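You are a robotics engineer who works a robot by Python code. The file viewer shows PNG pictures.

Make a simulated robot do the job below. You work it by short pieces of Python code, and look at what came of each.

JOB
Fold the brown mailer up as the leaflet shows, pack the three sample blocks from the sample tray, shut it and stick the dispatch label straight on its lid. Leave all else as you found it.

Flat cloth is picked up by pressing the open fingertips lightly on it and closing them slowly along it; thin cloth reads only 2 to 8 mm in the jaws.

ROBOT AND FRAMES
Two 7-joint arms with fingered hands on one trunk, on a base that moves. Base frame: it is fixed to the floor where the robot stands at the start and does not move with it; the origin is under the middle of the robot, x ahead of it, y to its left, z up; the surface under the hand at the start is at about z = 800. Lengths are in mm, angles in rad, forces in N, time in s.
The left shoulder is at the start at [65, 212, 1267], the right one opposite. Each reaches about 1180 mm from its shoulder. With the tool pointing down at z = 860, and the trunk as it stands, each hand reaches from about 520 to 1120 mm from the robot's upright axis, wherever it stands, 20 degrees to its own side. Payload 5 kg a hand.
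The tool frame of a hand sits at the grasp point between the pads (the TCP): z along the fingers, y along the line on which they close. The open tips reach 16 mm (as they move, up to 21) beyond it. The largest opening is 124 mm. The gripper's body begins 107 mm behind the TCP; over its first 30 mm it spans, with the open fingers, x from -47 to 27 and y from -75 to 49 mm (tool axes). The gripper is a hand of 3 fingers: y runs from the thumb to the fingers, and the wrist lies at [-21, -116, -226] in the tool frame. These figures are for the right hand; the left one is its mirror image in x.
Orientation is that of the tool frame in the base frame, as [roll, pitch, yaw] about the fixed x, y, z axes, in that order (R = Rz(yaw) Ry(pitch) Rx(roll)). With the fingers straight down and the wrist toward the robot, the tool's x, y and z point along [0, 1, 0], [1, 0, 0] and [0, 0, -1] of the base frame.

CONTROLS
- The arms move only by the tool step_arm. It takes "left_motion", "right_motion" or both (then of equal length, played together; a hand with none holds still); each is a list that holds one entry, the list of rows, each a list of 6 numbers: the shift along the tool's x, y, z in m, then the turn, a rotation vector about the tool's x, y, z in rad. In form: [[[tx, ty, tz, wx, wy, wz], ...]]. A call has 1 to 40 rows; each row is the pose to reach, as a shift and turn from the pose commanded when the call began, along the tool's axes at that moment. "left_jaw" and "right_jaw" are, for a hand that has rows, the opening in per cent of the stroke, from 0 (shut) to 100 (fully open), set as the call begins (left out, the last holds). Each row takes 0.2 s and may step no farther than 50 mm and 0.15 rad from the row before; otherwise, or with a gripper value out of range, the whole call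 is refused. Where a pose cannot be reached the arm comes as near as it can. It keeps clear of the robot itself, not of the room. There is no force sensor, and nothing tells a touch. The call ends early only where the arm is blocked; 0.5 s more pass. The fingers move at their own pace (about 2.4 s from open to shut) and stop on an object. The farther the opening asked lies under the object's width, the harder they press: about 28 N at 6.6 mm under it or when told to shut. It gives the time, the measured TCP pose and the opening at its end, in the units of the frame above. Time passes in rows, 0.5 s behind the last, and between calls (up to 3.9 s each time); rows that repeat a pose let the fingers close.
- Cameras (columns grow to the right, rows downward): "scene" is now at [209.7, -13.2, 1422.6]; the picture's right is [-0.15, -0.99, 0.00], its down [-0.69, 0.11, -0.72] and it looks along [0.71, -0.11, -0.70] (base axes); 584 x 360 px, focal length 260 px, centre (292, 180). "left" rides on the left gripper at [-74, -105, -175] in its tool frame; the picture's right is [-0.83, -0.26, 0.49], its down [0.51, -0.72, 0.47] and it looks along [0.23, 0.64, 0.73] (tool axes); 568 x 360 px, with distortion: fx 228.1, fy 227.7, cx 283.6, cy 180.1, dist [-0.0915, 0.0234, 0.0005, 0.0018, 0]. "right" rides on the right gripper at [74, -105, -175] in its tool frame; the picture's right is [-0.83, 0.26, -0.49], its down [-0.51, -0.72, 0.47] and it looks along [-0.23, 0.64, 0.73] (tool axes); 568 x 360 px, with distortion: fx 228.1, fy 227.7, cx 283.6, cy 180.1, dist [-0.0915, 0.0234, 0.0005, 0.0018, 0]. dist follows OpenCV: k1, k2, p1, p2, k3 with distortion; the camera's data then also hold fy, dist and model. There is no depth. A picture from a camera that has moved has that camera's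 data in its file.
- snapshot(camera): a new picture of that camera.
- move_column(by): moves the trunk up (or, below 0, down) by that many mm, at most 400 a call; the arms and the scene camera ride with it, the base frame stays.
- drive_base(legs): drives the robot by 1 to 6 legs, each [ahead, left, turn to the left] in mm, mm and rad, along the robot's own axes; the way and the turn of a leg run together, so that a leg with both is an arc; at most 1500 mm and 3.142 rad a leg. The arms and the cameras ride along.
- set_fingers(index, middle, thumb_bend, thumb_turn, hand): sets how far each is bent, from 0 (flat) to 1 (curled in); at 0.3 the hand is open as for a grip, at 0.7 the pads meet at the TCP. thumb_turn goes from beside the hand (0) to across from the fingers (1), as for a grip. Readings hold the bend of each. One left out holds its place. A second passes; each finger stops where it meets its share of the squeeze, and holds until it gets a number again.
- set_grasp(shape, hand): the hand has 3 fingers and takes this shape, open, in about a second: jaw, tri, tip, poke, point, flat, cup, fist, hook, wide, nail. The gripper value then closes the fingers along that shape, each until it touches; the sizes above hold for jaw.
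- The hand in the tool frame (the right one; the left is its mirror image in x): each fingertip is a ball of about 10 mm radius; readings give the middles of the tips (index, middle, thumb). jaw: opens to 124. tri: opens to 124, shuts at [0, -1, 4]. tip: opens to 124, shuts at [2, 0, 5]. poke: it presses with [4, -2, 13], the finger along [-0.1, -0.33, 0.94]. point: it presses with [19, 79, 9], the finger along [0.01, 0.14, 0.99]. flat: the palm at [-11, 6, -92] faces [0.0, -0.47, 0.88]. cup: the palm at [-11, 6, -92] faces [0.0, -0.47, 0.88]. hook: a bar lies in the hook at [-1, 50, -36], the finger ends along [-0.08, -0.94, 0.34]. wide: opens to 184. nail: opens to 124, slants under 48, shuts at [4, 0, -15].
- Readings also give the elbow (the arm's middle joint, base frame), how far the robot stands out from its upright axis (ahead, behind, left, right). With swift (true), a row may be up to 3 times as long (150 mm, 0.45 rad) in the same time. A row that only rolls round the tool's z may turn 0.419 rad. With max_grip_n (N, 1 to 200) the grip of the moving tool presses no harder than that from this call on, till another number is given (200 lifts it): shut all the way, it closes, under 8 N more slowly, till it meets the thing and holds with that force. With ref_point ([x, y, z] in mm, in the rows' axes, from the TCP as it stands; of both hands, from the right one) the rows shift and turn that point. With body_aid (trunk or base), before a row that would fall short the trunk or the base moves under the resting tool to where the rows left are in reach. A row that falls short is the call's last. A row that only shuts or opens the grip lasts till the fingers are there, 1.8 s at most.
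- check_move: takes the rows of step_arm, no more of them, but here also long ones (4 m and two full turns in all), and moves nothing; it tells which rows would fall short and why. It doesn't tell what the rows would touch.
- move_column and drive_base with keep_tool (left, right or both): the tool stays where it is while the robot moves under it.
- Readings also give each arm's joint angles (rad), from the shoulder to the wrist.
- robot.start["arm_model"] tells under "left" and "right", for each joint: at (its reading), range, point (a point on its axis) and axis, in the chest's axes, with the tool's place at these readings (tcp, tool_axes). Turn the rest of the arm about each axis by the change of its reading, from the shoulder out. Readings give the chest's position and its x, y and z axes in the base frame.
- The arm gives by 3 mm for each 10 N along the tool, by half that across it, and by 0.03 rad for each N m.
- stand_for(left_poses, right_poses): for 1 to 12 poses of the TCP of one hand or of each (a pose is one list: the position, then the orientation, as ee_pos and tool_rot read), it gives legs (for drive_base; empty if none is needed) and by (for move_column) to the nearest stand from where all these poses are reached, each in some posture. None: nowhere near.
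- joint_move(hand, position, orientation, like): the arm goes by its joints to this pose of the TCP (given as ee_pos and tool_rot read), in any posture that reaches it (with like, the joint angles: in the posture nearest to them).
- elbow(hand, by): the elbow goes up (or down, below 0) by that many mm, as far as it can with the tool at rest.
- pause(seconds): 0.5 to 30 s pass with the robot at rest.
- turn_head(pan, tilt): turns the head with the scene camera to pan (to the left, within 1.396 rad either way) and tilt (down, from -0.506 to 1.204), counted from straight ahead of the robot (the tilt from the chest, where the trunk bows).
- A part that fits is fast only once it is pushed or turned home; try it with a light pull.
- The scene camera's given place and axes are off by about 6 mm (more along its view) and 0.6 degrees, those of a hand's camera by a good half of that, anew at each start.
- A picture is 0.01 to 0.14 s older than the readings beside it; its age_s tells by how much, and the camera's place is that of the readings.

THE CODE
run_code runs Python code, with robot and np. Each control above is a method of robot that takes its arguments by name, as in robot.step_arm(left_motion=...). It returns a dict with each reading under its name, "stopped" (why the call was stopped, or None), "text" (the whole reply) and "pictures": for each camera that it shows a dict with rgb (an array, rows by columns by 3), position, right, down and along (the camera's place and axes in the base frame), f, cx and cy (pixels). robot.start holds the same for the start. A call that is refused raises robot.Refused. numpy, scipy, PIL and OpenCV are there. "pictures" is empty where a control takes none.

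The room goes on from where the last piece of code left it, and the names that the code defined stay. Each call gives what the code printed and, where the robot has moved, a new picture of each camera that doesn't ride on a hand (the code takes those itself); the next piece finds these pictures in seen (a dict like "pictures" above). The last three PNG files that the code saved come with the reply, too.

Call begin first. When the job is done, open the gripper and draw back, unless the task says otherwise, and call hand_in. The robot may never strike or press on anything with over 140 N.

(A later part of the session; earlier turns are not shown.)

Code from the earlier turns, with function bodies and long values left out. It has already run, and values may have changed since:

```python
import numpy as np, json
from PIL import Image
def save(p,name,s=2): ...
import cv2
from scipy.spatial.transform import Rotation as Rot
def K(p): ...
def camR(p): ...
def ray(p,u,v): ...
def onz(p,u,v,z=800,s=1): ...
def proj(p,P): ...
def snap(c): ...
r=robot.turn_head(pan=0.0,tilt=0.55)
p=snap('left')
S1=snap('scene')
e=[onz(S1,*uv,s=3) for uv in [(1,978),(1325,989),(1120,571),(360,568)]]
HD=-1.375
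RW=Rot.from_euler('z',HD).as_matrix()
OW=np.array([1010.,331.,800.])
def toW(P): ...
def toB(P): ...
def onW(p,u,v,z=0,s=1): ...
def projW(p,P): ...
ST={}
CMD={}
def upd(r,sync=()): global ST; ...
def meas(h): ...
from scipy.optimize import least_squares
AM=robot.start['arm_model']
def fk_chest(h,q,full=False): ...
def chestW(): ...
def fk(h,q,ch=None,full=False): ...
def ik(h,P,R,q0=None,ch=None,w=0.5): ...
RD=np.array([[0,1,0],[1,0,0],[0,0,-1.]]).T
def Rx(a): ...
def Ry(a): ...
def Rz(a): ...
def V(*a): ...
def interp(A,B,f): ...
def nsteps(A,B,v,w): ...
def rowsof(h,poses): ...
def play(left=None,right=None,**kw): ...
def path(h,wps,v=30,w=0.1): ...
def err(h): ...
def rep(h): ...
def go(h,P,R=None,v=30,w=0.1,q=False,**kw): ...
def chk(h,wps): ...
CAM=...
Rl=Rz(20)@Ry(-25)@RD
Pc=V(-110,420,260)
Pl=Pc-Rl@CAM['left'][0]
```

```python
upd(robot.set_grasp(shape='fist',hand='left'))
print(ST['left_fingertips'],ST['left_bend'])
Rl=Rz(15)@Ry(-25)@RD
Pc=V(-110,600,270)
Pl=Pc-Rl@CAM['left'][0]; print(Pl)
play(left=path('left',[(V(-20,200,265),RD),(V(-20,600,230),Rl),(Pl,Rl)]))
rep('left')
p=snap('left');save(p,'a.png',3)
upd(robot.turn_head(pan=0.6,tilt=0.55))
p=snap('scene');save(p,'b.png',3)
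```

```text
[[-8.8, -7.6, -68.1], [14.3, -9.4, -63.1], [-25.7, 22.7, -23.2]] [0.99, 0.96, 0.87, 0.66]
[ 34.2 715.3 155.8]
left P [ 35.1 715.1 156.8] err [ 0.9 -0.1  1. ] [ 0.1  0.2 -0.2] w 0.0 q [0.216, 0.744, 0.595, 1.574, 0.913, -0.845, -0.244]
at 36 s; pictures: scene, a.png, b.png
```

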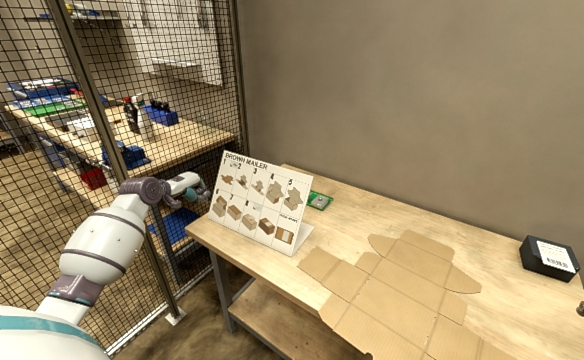

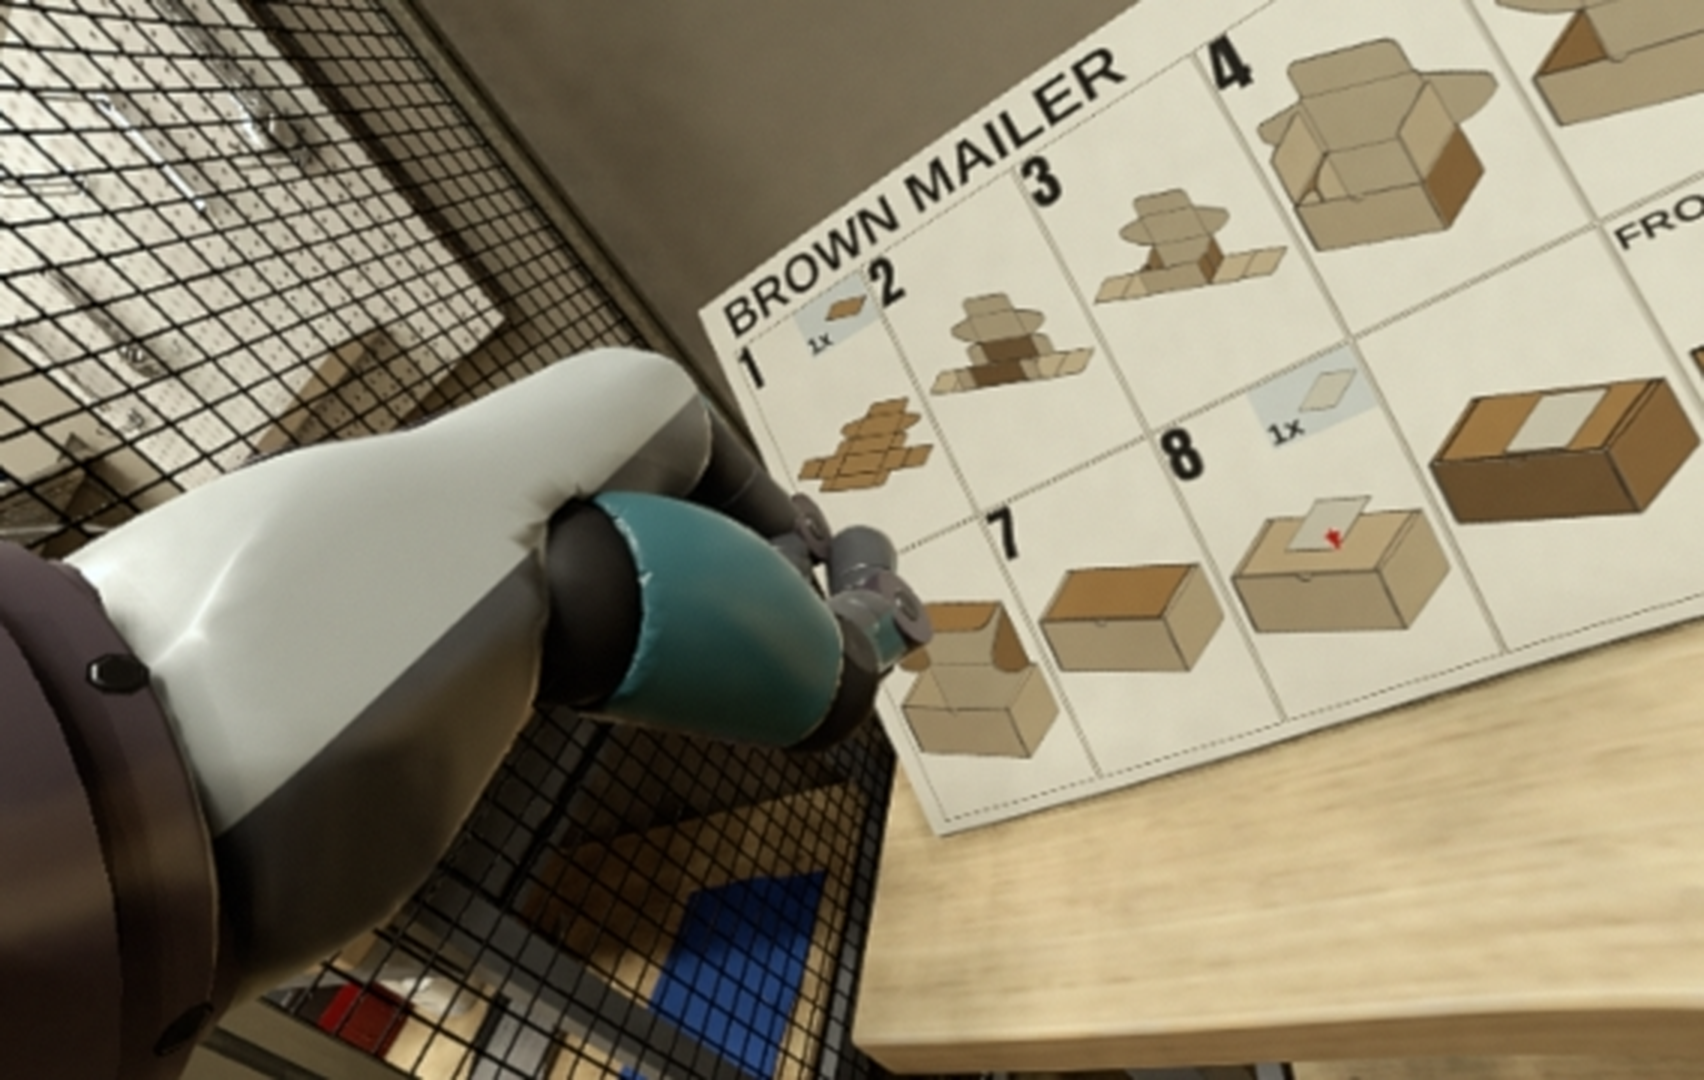

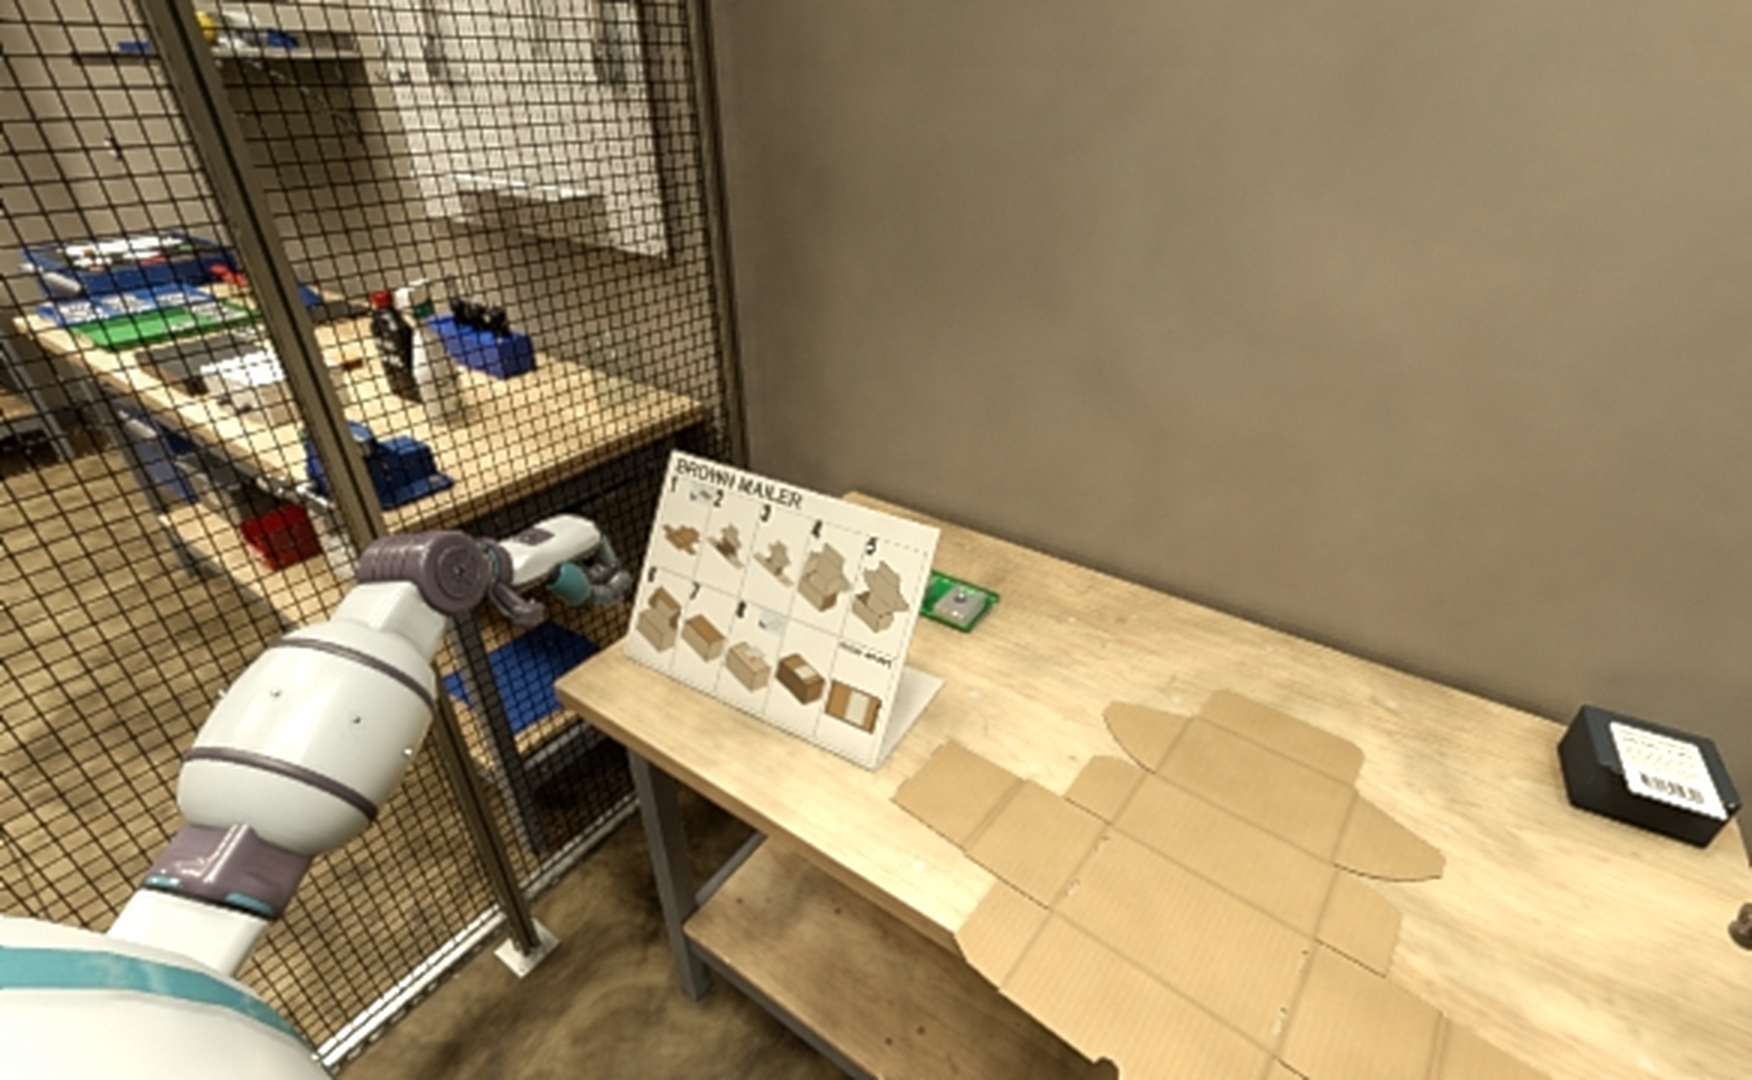

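```python
def rect(p,O,U,Vv,w,h,s=3):
    # image of plane O+u*U+v*Vv (W frame), u right, v down, mm
    u,v=np.meshgrid(np.arange(int(w*s))/s,np.arange(int(h*s))/s)
    P=O+u[...,None]*U+v[...,None]*Vv
    q=(toB(P.reshape(-1,3))-p['position'])@camR(p)
    x=q[:,0]/q[:,2];y=q[:,1]/q[:,2];r2=x*x+y*y
    d=p.get('dist',np.zeros(5)); k=1+d[0]*r2+d[1]*r2*r2
    xd=x*k+2*d[2]*x*y+d[3]*(r2+2*x*x); yd=y*k+d[2]*(r2+2*y*y)+2*d[3]*x*y
    mx=(xd*p['f']+p['cx']); my=(yd*p.get('fy',p['f'])+p['cy']); mx[q[:,2]<=0]=-10
    return cv2.remap(p['rgb'],mx.reshape(u.shape).astype('f4'),my.reshape(u.shape).astype('f4'),cv2.INTER_CUBIC)
LU=V(125,345,0)-V(91,773,0); LU/=np.linalg.norm(LU)
LN=np.cross(V(0,0,1),LU); LV=-(np.cos(0.33)*V(0,0,1)+np.sin(0.33)*LN)
LO=V(91,773,0)-LV*300-LU*15
out=[]
for Pp in [V(85,690,260),V(95,520,250),V(60,500,130)]:
    go('left',Pp,Rl)
    p=snap('left'); out.append(p)
    Image.fromarray(rect(p,LO,LU,LV,470,310,3.4)).save(f'l{len(out)}.png')
```

```text
left P [ 83.9 690.8 257.1] err [-1.1  0.8 -2.9] [ 0.   0.3 -0.3] w 0.0 q [0.367, 0.838, 0.503, 1.627, 0.831, -0.981, -0.072]
left P [ 95.5 521.3 247.6] err [ 0.5  1.3 -2.4] [ 0.1  0.  -0.1] w 0.0 q [0.37, 0.675, 0.368, 1.944, 0.517, -1.112, 0.199]
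left P [ 58.8 501.3 130.8] err [-1.2  1.3  0.8] [ 0.1 -0.   0. ] w 0.0 q [0.187, 0.548, 0.38, 1.946, 0.442, -0.916, 0.162]
at 40 s; pictures: scene, l1.png, l2.png, l3.png
```

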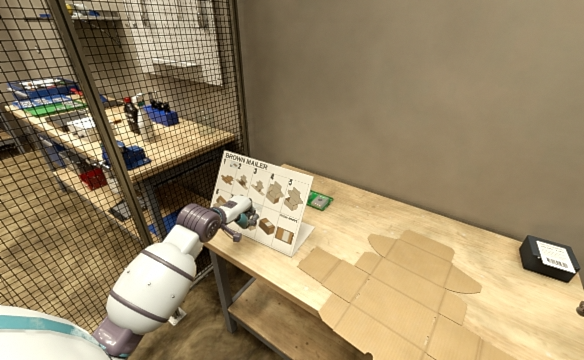

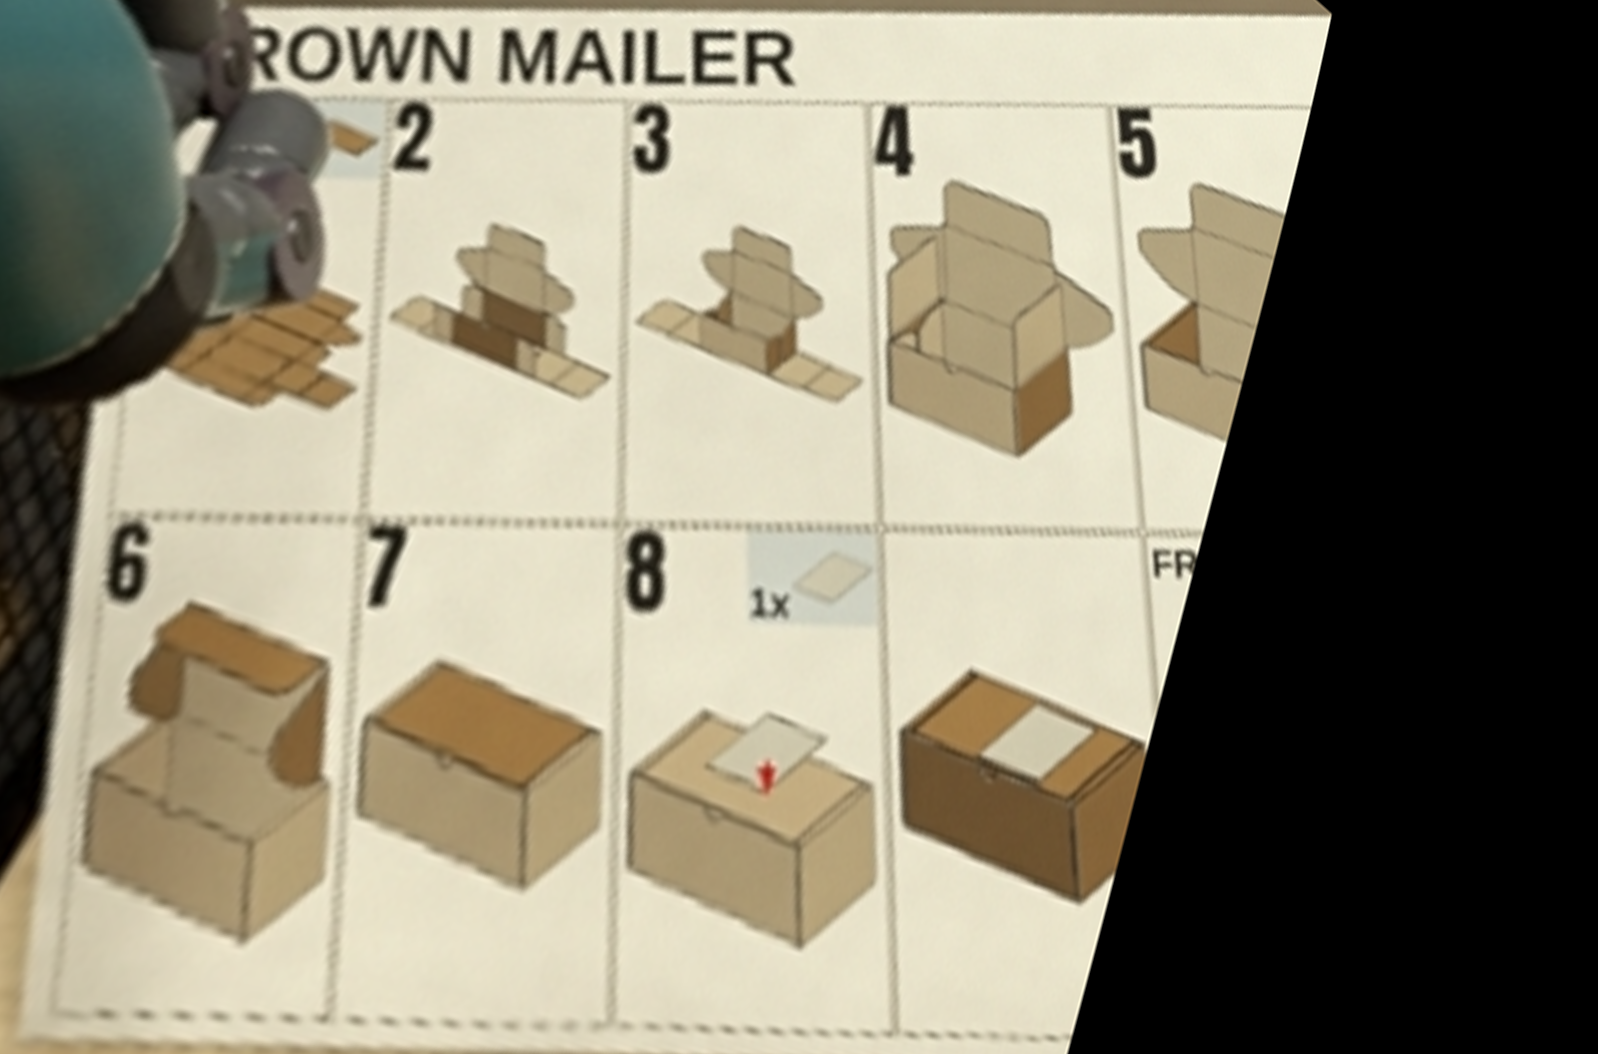

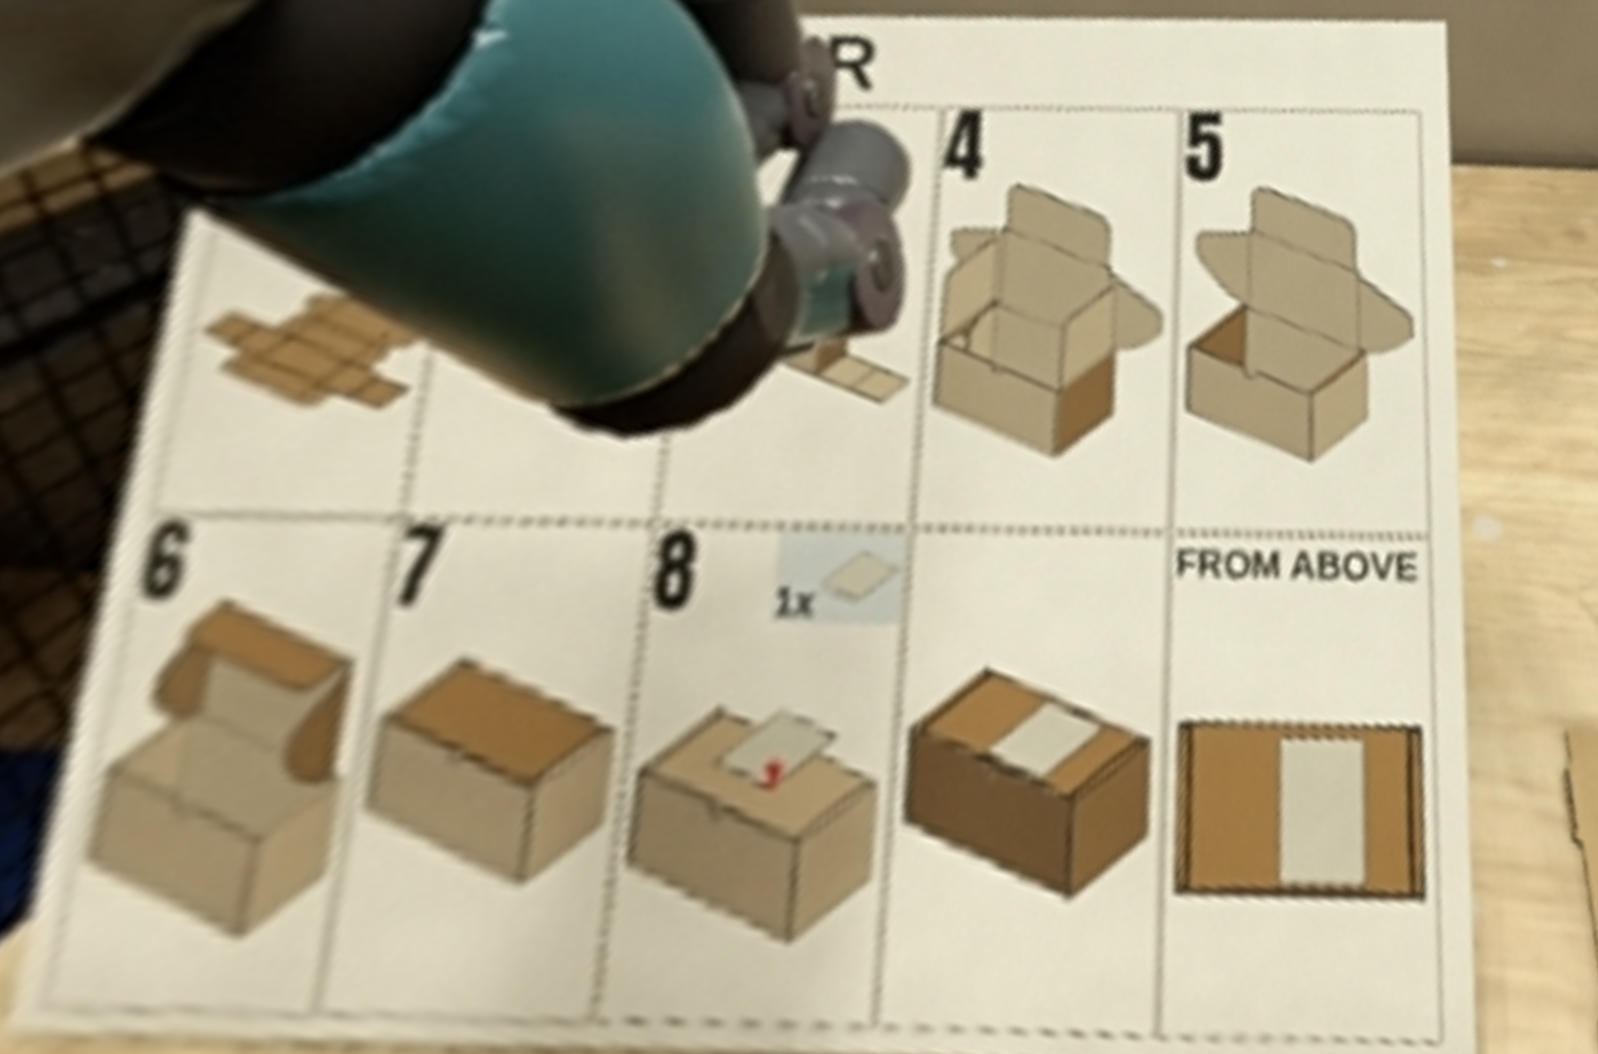

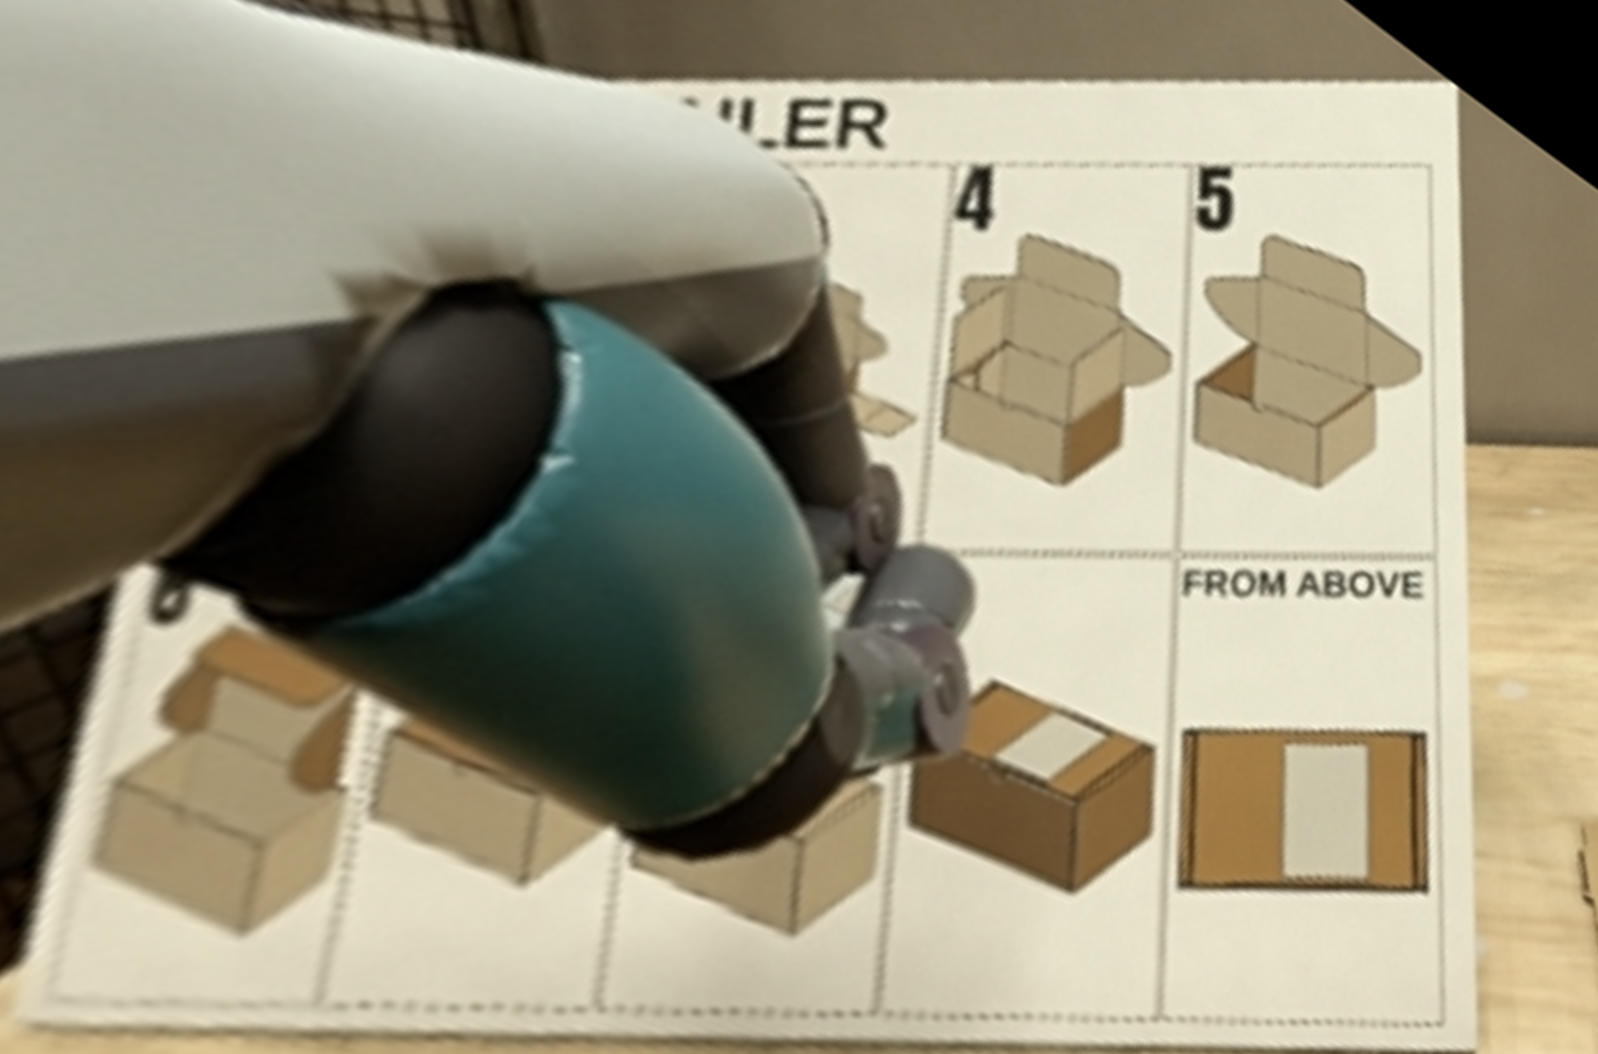

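```python
LEAF=out
play(left=path('left',[(V(-10,450,230),Rl),(V(0,200,260),RD)]))
def top(p,x0=-80,x1=560,y0=-360,y1=360,z=0,s=2.2,grid=50):
    im=rect(p,V(x1,y1,z),V(0,-1,0),V(-1,0,0),y1-y0,x1-x0,s).copy()
    if grid:
        for x in range(int(np.ceil(x0/grid))*grid,int(x1)+1,grid):
            cv2.putText(im,str(x),(2,int((x1-x)*s)+4),0,0.45,(0,0,255),1,cv2.LINE_AA)
            for y in range(int(np.ceil(y0/grid))*grid,int(y1)+1,grid):
                cv2.drawMarker(im,(int(round((y1-y)*s)),int(round((x1-x)*s))),(0,0,255),cv2.MARKER_CROSS,7,1)
        for y in range(int(np.ceil(y0/grid))*grid,int(y1)+1,grid):
            cv2.putText(im,str(y),(int((y1-y)*s)-12,im.shape[0]-4),0,0.45,(0,0,255),1,cv2.LINE_AA)
    return im
def sv(a,n): Image.fromarray(a).save(n)
Rv=Ry(20)@RD
go('left',V(100,200,130),Rv)
pa=snap('left'); sv(top(pa),'a.png'); save(pa,'b.png')
upd(robot.turn_head(pan=0.1,tilt=0.75))
ps=snap('scene'); sv(top(ps),'c.png')
```

```text
left P [100.3 201.9 130.5] err [0.3 1.9 0.5] [ 0.   0.3 -0.3] w 0.0 q [0.833, 0.553, -0.363, 1.77, 0.62, -1.791, 0.415]
at 47 s; pictures: scene, a.png, b.png, c.png
```

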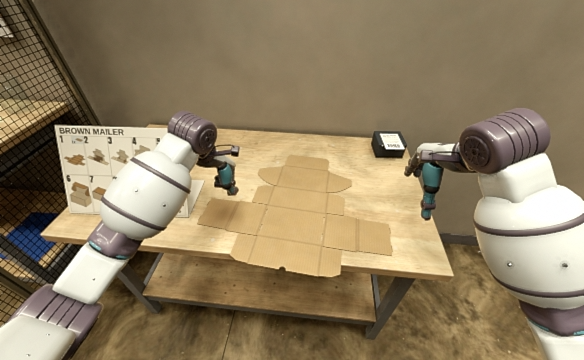

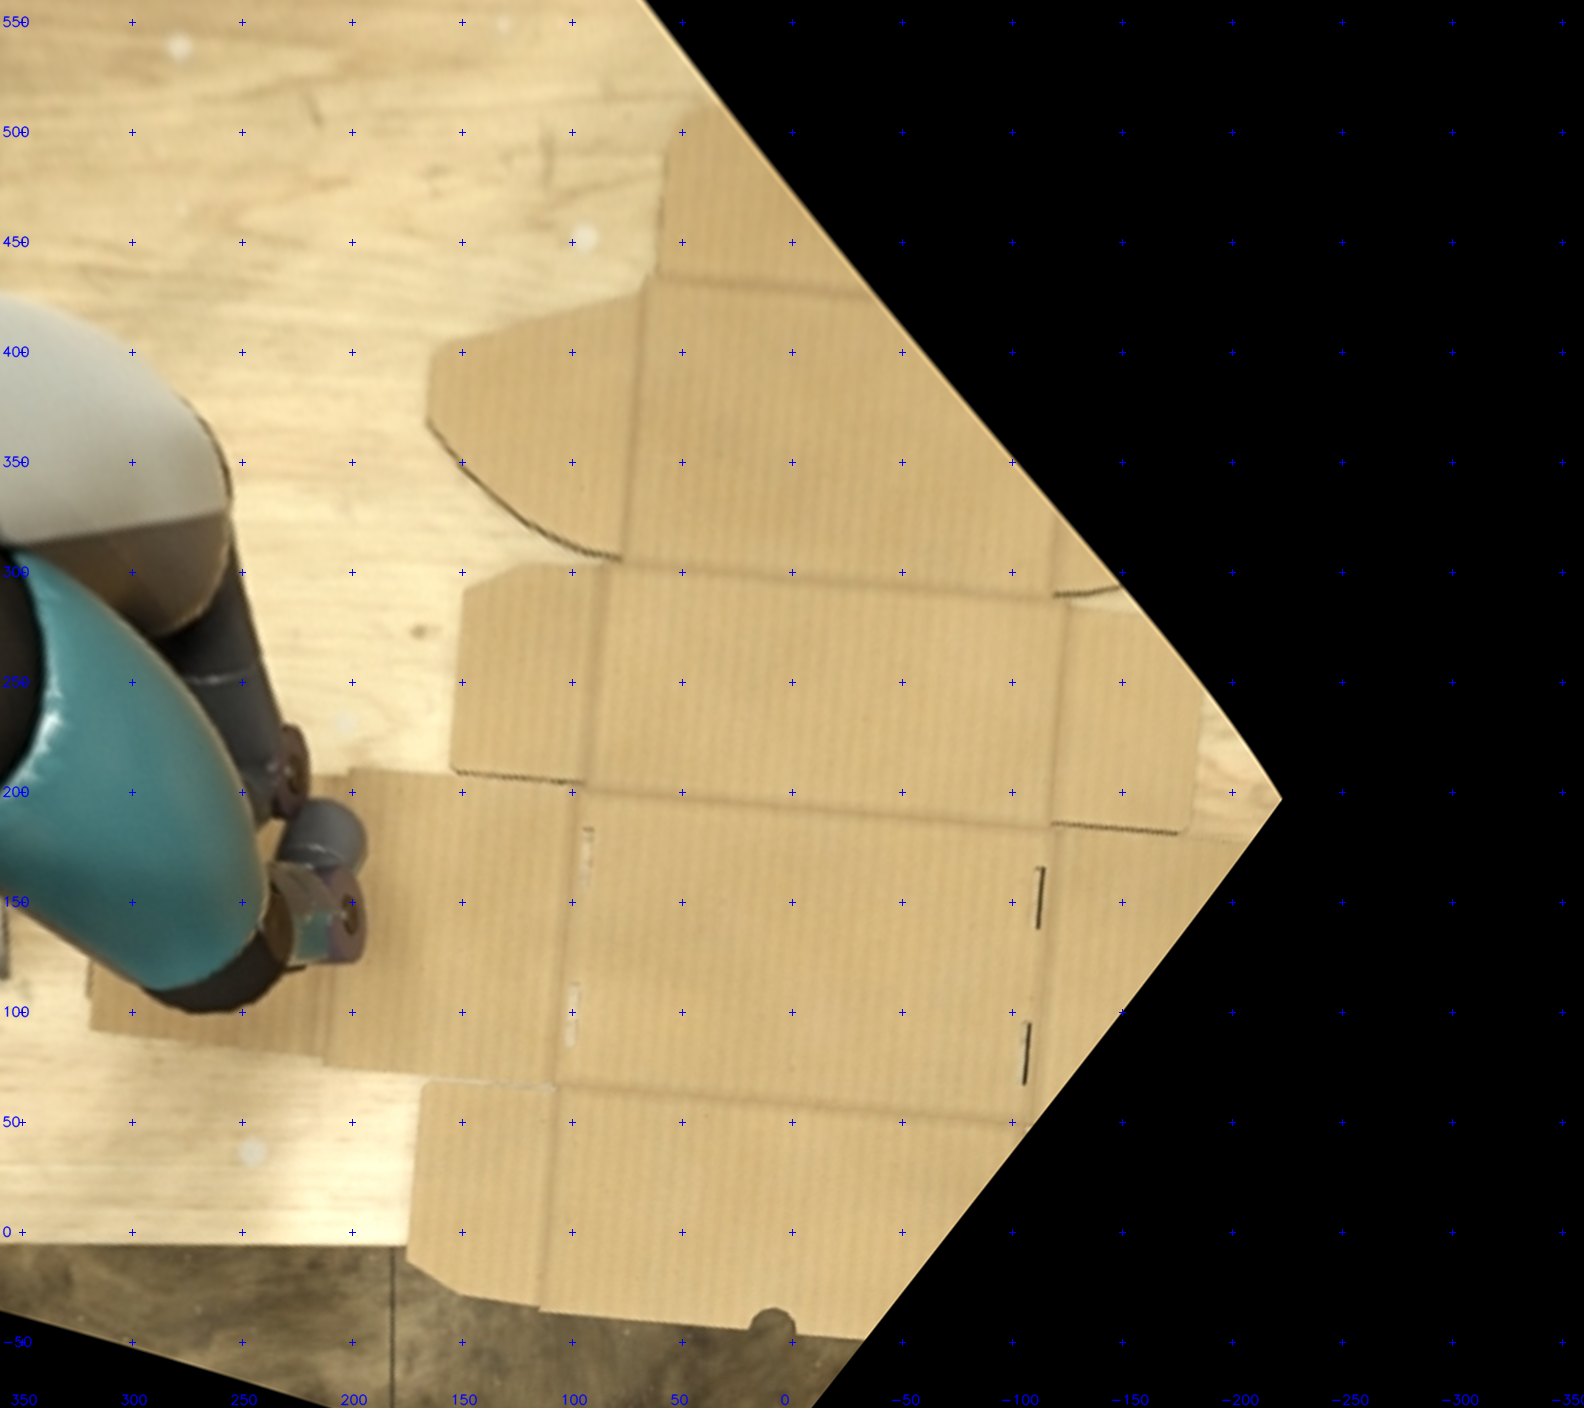

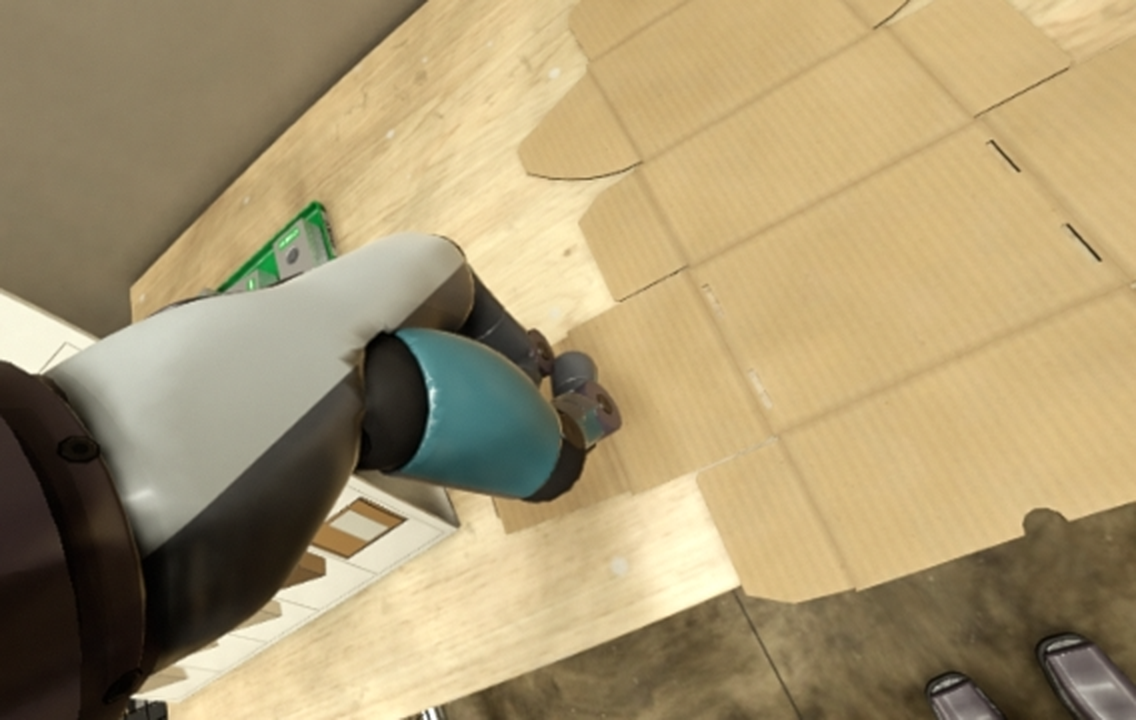

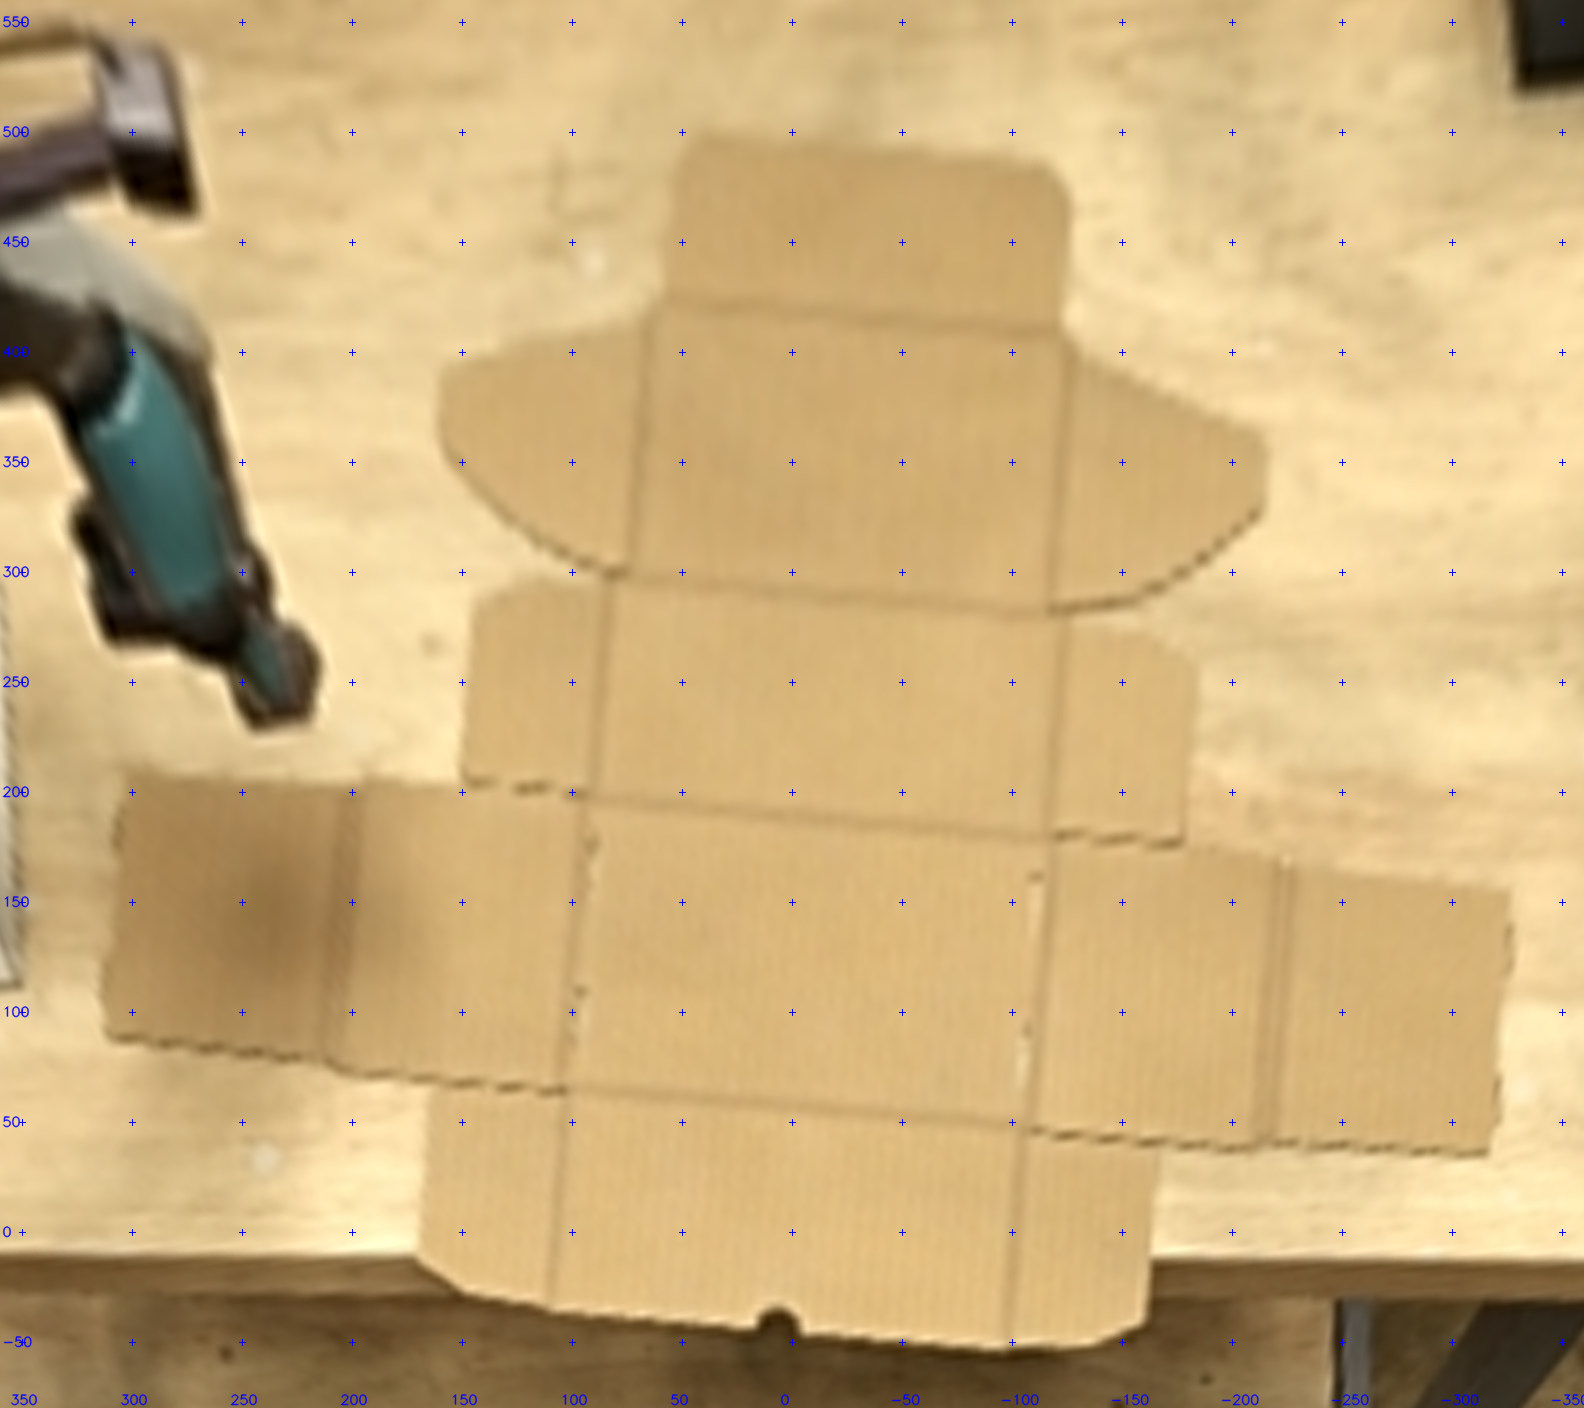

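```python
go('left',V(100,200,260),RD)
FT=[]
for b in [0,0.1,0.2,0.3,0.4,0.5,0.6,0.7,0.8,0.9,1.0]:
    upd(robot.set_fingers(index=b,middle=b,thumb_bend=0.0,thumb_turn=0.0,hand='right')); 
    if b==0: upd(robot.pause(seconds=1))
    FT.append((ST['right_bend'],ST['right_fingertips'])); print(FT[-1])
upd(robot.set_fingers(index=0,middle=0,hand='right'));upd(robot.pause(seconds=2))
for t in [0.0,0.5,0.75,1.0]:
  for b in [0,0.3,0.5,0.7,1.0]:
    upd(robot.set_fingers(thumb_bend=b,thumb_turn=t,hand='right'))
    if b==0: upd(robot.pause(seconds=2))
    FT.append((ST['right_bend'],ST['right_fingertips'])); print(FT[-1][0],FT[-1][1][2])
for s in ['poke','point','tip','nail','wide','hook','flat','jaw']:
    upd(robot.set_grasp(shape=s,hand='right')); print(s,ST['right_bend'],ST['right_fingertips'],ST['right_grip_width'])
```

```text
left P [ 98.9 200.2 262.2] err [-1.1  0.2  2.2] [-0.1  0.  -0.1] w 0.0 q [0.826, 0.613, -0.26, 2.059, 0.567, -1.733, 0.478]
([0.13, 0.0, 0.04, 0.59], [[13.5, 99.8, -11.2], [-15.3, 130.2, -23.5], [73.9, -94.9, -28.5]])
([0.09, 0.1, 0.05, 0.33], [[12.5, 105.2, -16.3], [-15.4, 113.6, -9.4], [109.3, -82.0, -57.0]])
([0.19, 0.2, 0.02, 0.06], [[10.2, 90.1, -4.9], [-15.5, 93.1, 0.9], [130.9, -60.5, -100.5]])
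([0.3, 0.3, 0.03, 0.0], [[9.0, 70.7, 4.3], [-15.2, 71.6, 4.4], [133.7, -56.0, -109.4]])
([0.39, 0.4, 0.03, 0.0], [[8.0, 57.9, 4.7], [-16.0, 56.5, 5.3], [133.7, -56.0, -109.4]])
([0.5, 0.5, 0.03, 0.0], [[8.2, 40.7, 4.7], [-16.1, 40.4, 5.0], [133.7, -56.0, -109.4]])
([0.6, 0.6, 0.03, 0.0], [[7.9, 25.1, 5.3], [-16.0, 26.5, 4.8], [133.7, -56.0, -109.4]])
([0.69, 0.7, 0.03, 0.0], [[8.0, 10.1, 5.4], [-16.0, 10.2, 4.7], [133.7, -56.0, -109.4]])
([0.75, 0.78, 0.03, 0.0], [[8.3, -5.8, -4.8], [-13.8, -10.0, -15.1], [133.7, -56.0, -109.4]])
([0.84, 0.88, 0.03, 0.0], [[7.4, -18.6, -26.8], [-12.9, -18.5, -41.9], [133.7, -56.0, -109.4]])
([0.91, 0.98, 0.03, 0.0], [[6.2, -20.0, -48.6], [-12.7, -12.4, -65.6], [133.7, -56.0, -109.4]])
[0.0, 0.0, 0.03, 0.0] [133.7, -56.0, -109.4]
[0.0, 0.0, 0.34, 0.02] [133.8, -35.2, -98.0]
[0.0, 0.0, 0.39, 0.1] [126.2, -9.3, -90.7]
[0.0, 0.0, 0.33, 0.06] [120.6, 14.3, -87.1]
[0.0, 0.0, 0.91, 0.2] [81.5, 47.2, -66.4]
[0.0, 0.0, 0.03, 0.48] [88.7, -90.9, -38.8]
[0.0, 0.0, 0.3, 0.5] [88.3, -68.9, -24.9]
[0.0, 0.0, 0.32, 0.54] [87.1, -59.3, -21.7]
[0.0, 0.0, 0.33, 0.49] [81.9, -25.8, -14.1]
[0.0, 0.0, 0.91, 0.29] [55.9, 30.5, -26.7]
[0.0, 0.0, 0.07, 0.75] [47.7, -97.4, -16.9]
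[0.0, 0.0, 0.3, 0.74] [47.3, -75.6, -3.9]
[0.0, 0.0, 0.32, 0.81] [43.4, -65.1, -1.0]
[0.0, 0.0, 0.32, 0.77] [41.3, -29.1, 5.1]
[0.0, 0.0, 0.34, 0.61] [36.8, 14.4, -6.2]
[0.0, 0.0, 0.08, 0.99] [2.6, -96.5, -10.1]
[0.0, 0.0, 0.31, 1.0] [0.6, -72.3, 2.0]
[0.0, 0.0, 0.32, 1.0] [-3.2, -63.7, 4.0]
[0.0, 0.0, 0.32, 1.0] [-3.2, -26.1, 6.9]
[0.0, 0.0, 0.34, 0.92] [4.0, 13.1, 0.0]
poke [0.7, 0.9, 1.0, 0.89] [[3.4, 3.9, 5.3], [-13.0, -3.9, -51.5], [17.6, -2.4, -42.8]] 0.0
point [0.25, 0.96, 1.0, 0.66] [[19.6, 82.8, -1.5], [-14.0, -10.2, -63.6], [23.8, 39.8, -33.1]] 0.0
tip [0.32, 0.93, 0.34, 0.96] [[0.4, 66.8, 4.7], [-13.2, -4.7, -57.2], [2.6, -67.5, 3.6]] 112.2
nail [0.32, 0.93, 0.34, 0.99] [[0.0, 65.6, 4.4], [-13.0, -3.7, -55.6], [-0.1, -71.7, 2.5]] 112.2
wide [0.15, 0.21, 0.0, 1.0] [[7.4, 101.0, -18.6], [-15.8, 93.6, -14.0], [-1.0, -102.8, -18.3]] 181.3
hook [0.58, 0.51, 0.34, 0.12] [[11.2, 43.2, -19.0], [-14.8, 46.2, -11.6], [61.9, 60.1, -51.9]] 40.2
flat [0.02, 0.04, 0.33, 0.04] [[16.4, 115.8, -26.8], [-14.8, 125.0, -18.5], [53.5, 68.6, -58.5]] 118.9
jaw [0.29, 0.28, 0.32, 0.88] [[9.1, 73.9, 1.9], [-16.0, 76.2, 4.7], [13.7, -61.8, 5.6]] 117.9
at 106 s; pictures: scene
```

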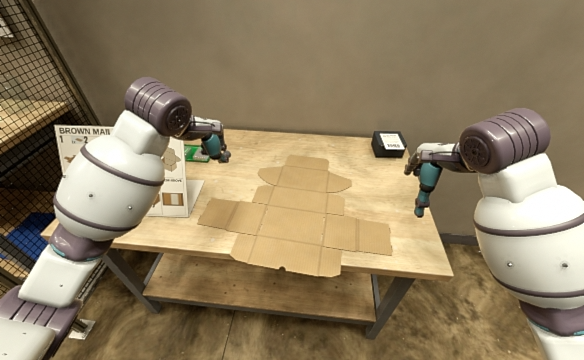

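```python
Rr=Rz(90)@RD
chk('right',[(V(150,-20,200),Rr)])
go('left',V(60,260,280),RD)
go('right',V(150,-60,180),Rr)
def planeview(p,h,x=0,s=2.0):
    P,R=meas(h)
    im=rect(p,P+R@V(x,160,-260),-R[:,1],R[:,2],360,300,s).copy()
    for y in range(-200,161,50):
        for z in range(-250,41,50):
            cv2.drawMarker(im,(int((160-y)*s),int((z+260)*s)),(0,0,255) if (y or z) else (255,0,0),cv2.MARKER_CROSS,7,1)
    return im
HV={}
for s in ['jaw','poke','point','flat','wide','tip']:
    upd(robot.set_grasp(shape=s,hand='right'));upd(robot.pause(seconds=2))
    print(s,ST['right_bend'],ST['right_fingertips'])
    p=snap('scene'); HV[s]=planeview(p,'right',s=1.6)
a=list(HV.values())
sv(np.vstack([np.hstack(a[:3]),np.hstack(a[3:])]),'a.png')
save(snap('left'),'b.png')
```

```text
every row is in reach
right fingertips at the last pose, as now bent (base frame): [[1088.0, 201.0, 996.0], [1093.0, 177.0, 995.0], [949.0, 168.0, 997.0]]
left P [ 59.6 260.2 279.1] err [-0.4  0.2 -0.9] [-0.1 -0.  -0.2] w 0.0 q [0.735, 0.716, -0.119, 2.135, 0.677, -1.738, 0.442]
right P [149.6 -61.2 182.8] err [-0.4 -1.2  2.8] [-0.2  0.1 -0.1] w 115.9 q [1.107, 0.262, -0.585, 1.463, 1.18, -1.621, -0.834]
jaw [0.3, 0.3, 0.34, 0.97] [[8.4, 71.3, 3.2], [-16.4, 72.1, 5.5], [1.0, -71.8, 1.6]]
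poke [0.71, 0.93, 1.0, 1.0] [[5.3, 1.1, 3.9], [-11.8, -5.0, -57.1], [8.7, -4.7, -50.7]]
point [0.28, 1.0, 1.0, 0.86] [[19.6, 77.1, 0.1], [-14.2, -8.2, -68.1], [23.8, 37.0, -31.9]]
flat [0.0, 0.0, 0.32, 0.0] [[16.2, 117.9, -29.7], [-15.5, 131.1, -24.5], [52.0, 69.2, -57.5]]
wide [0.15, 0.16, 0.0, 1.0] [[8.1, 101.5, -18.8], [-15.4, 100.9, -18.1], [0.8, -103.7, -19.0]]
tip [0.31, 0.93, 0.31, 0.97] [[0.2, 68.7, 3.8], [-13.3, -4.7, -55.7], [0.2, -71.8, 2.0]]
at 130 s; pictures: scene, a.png, b.png
```

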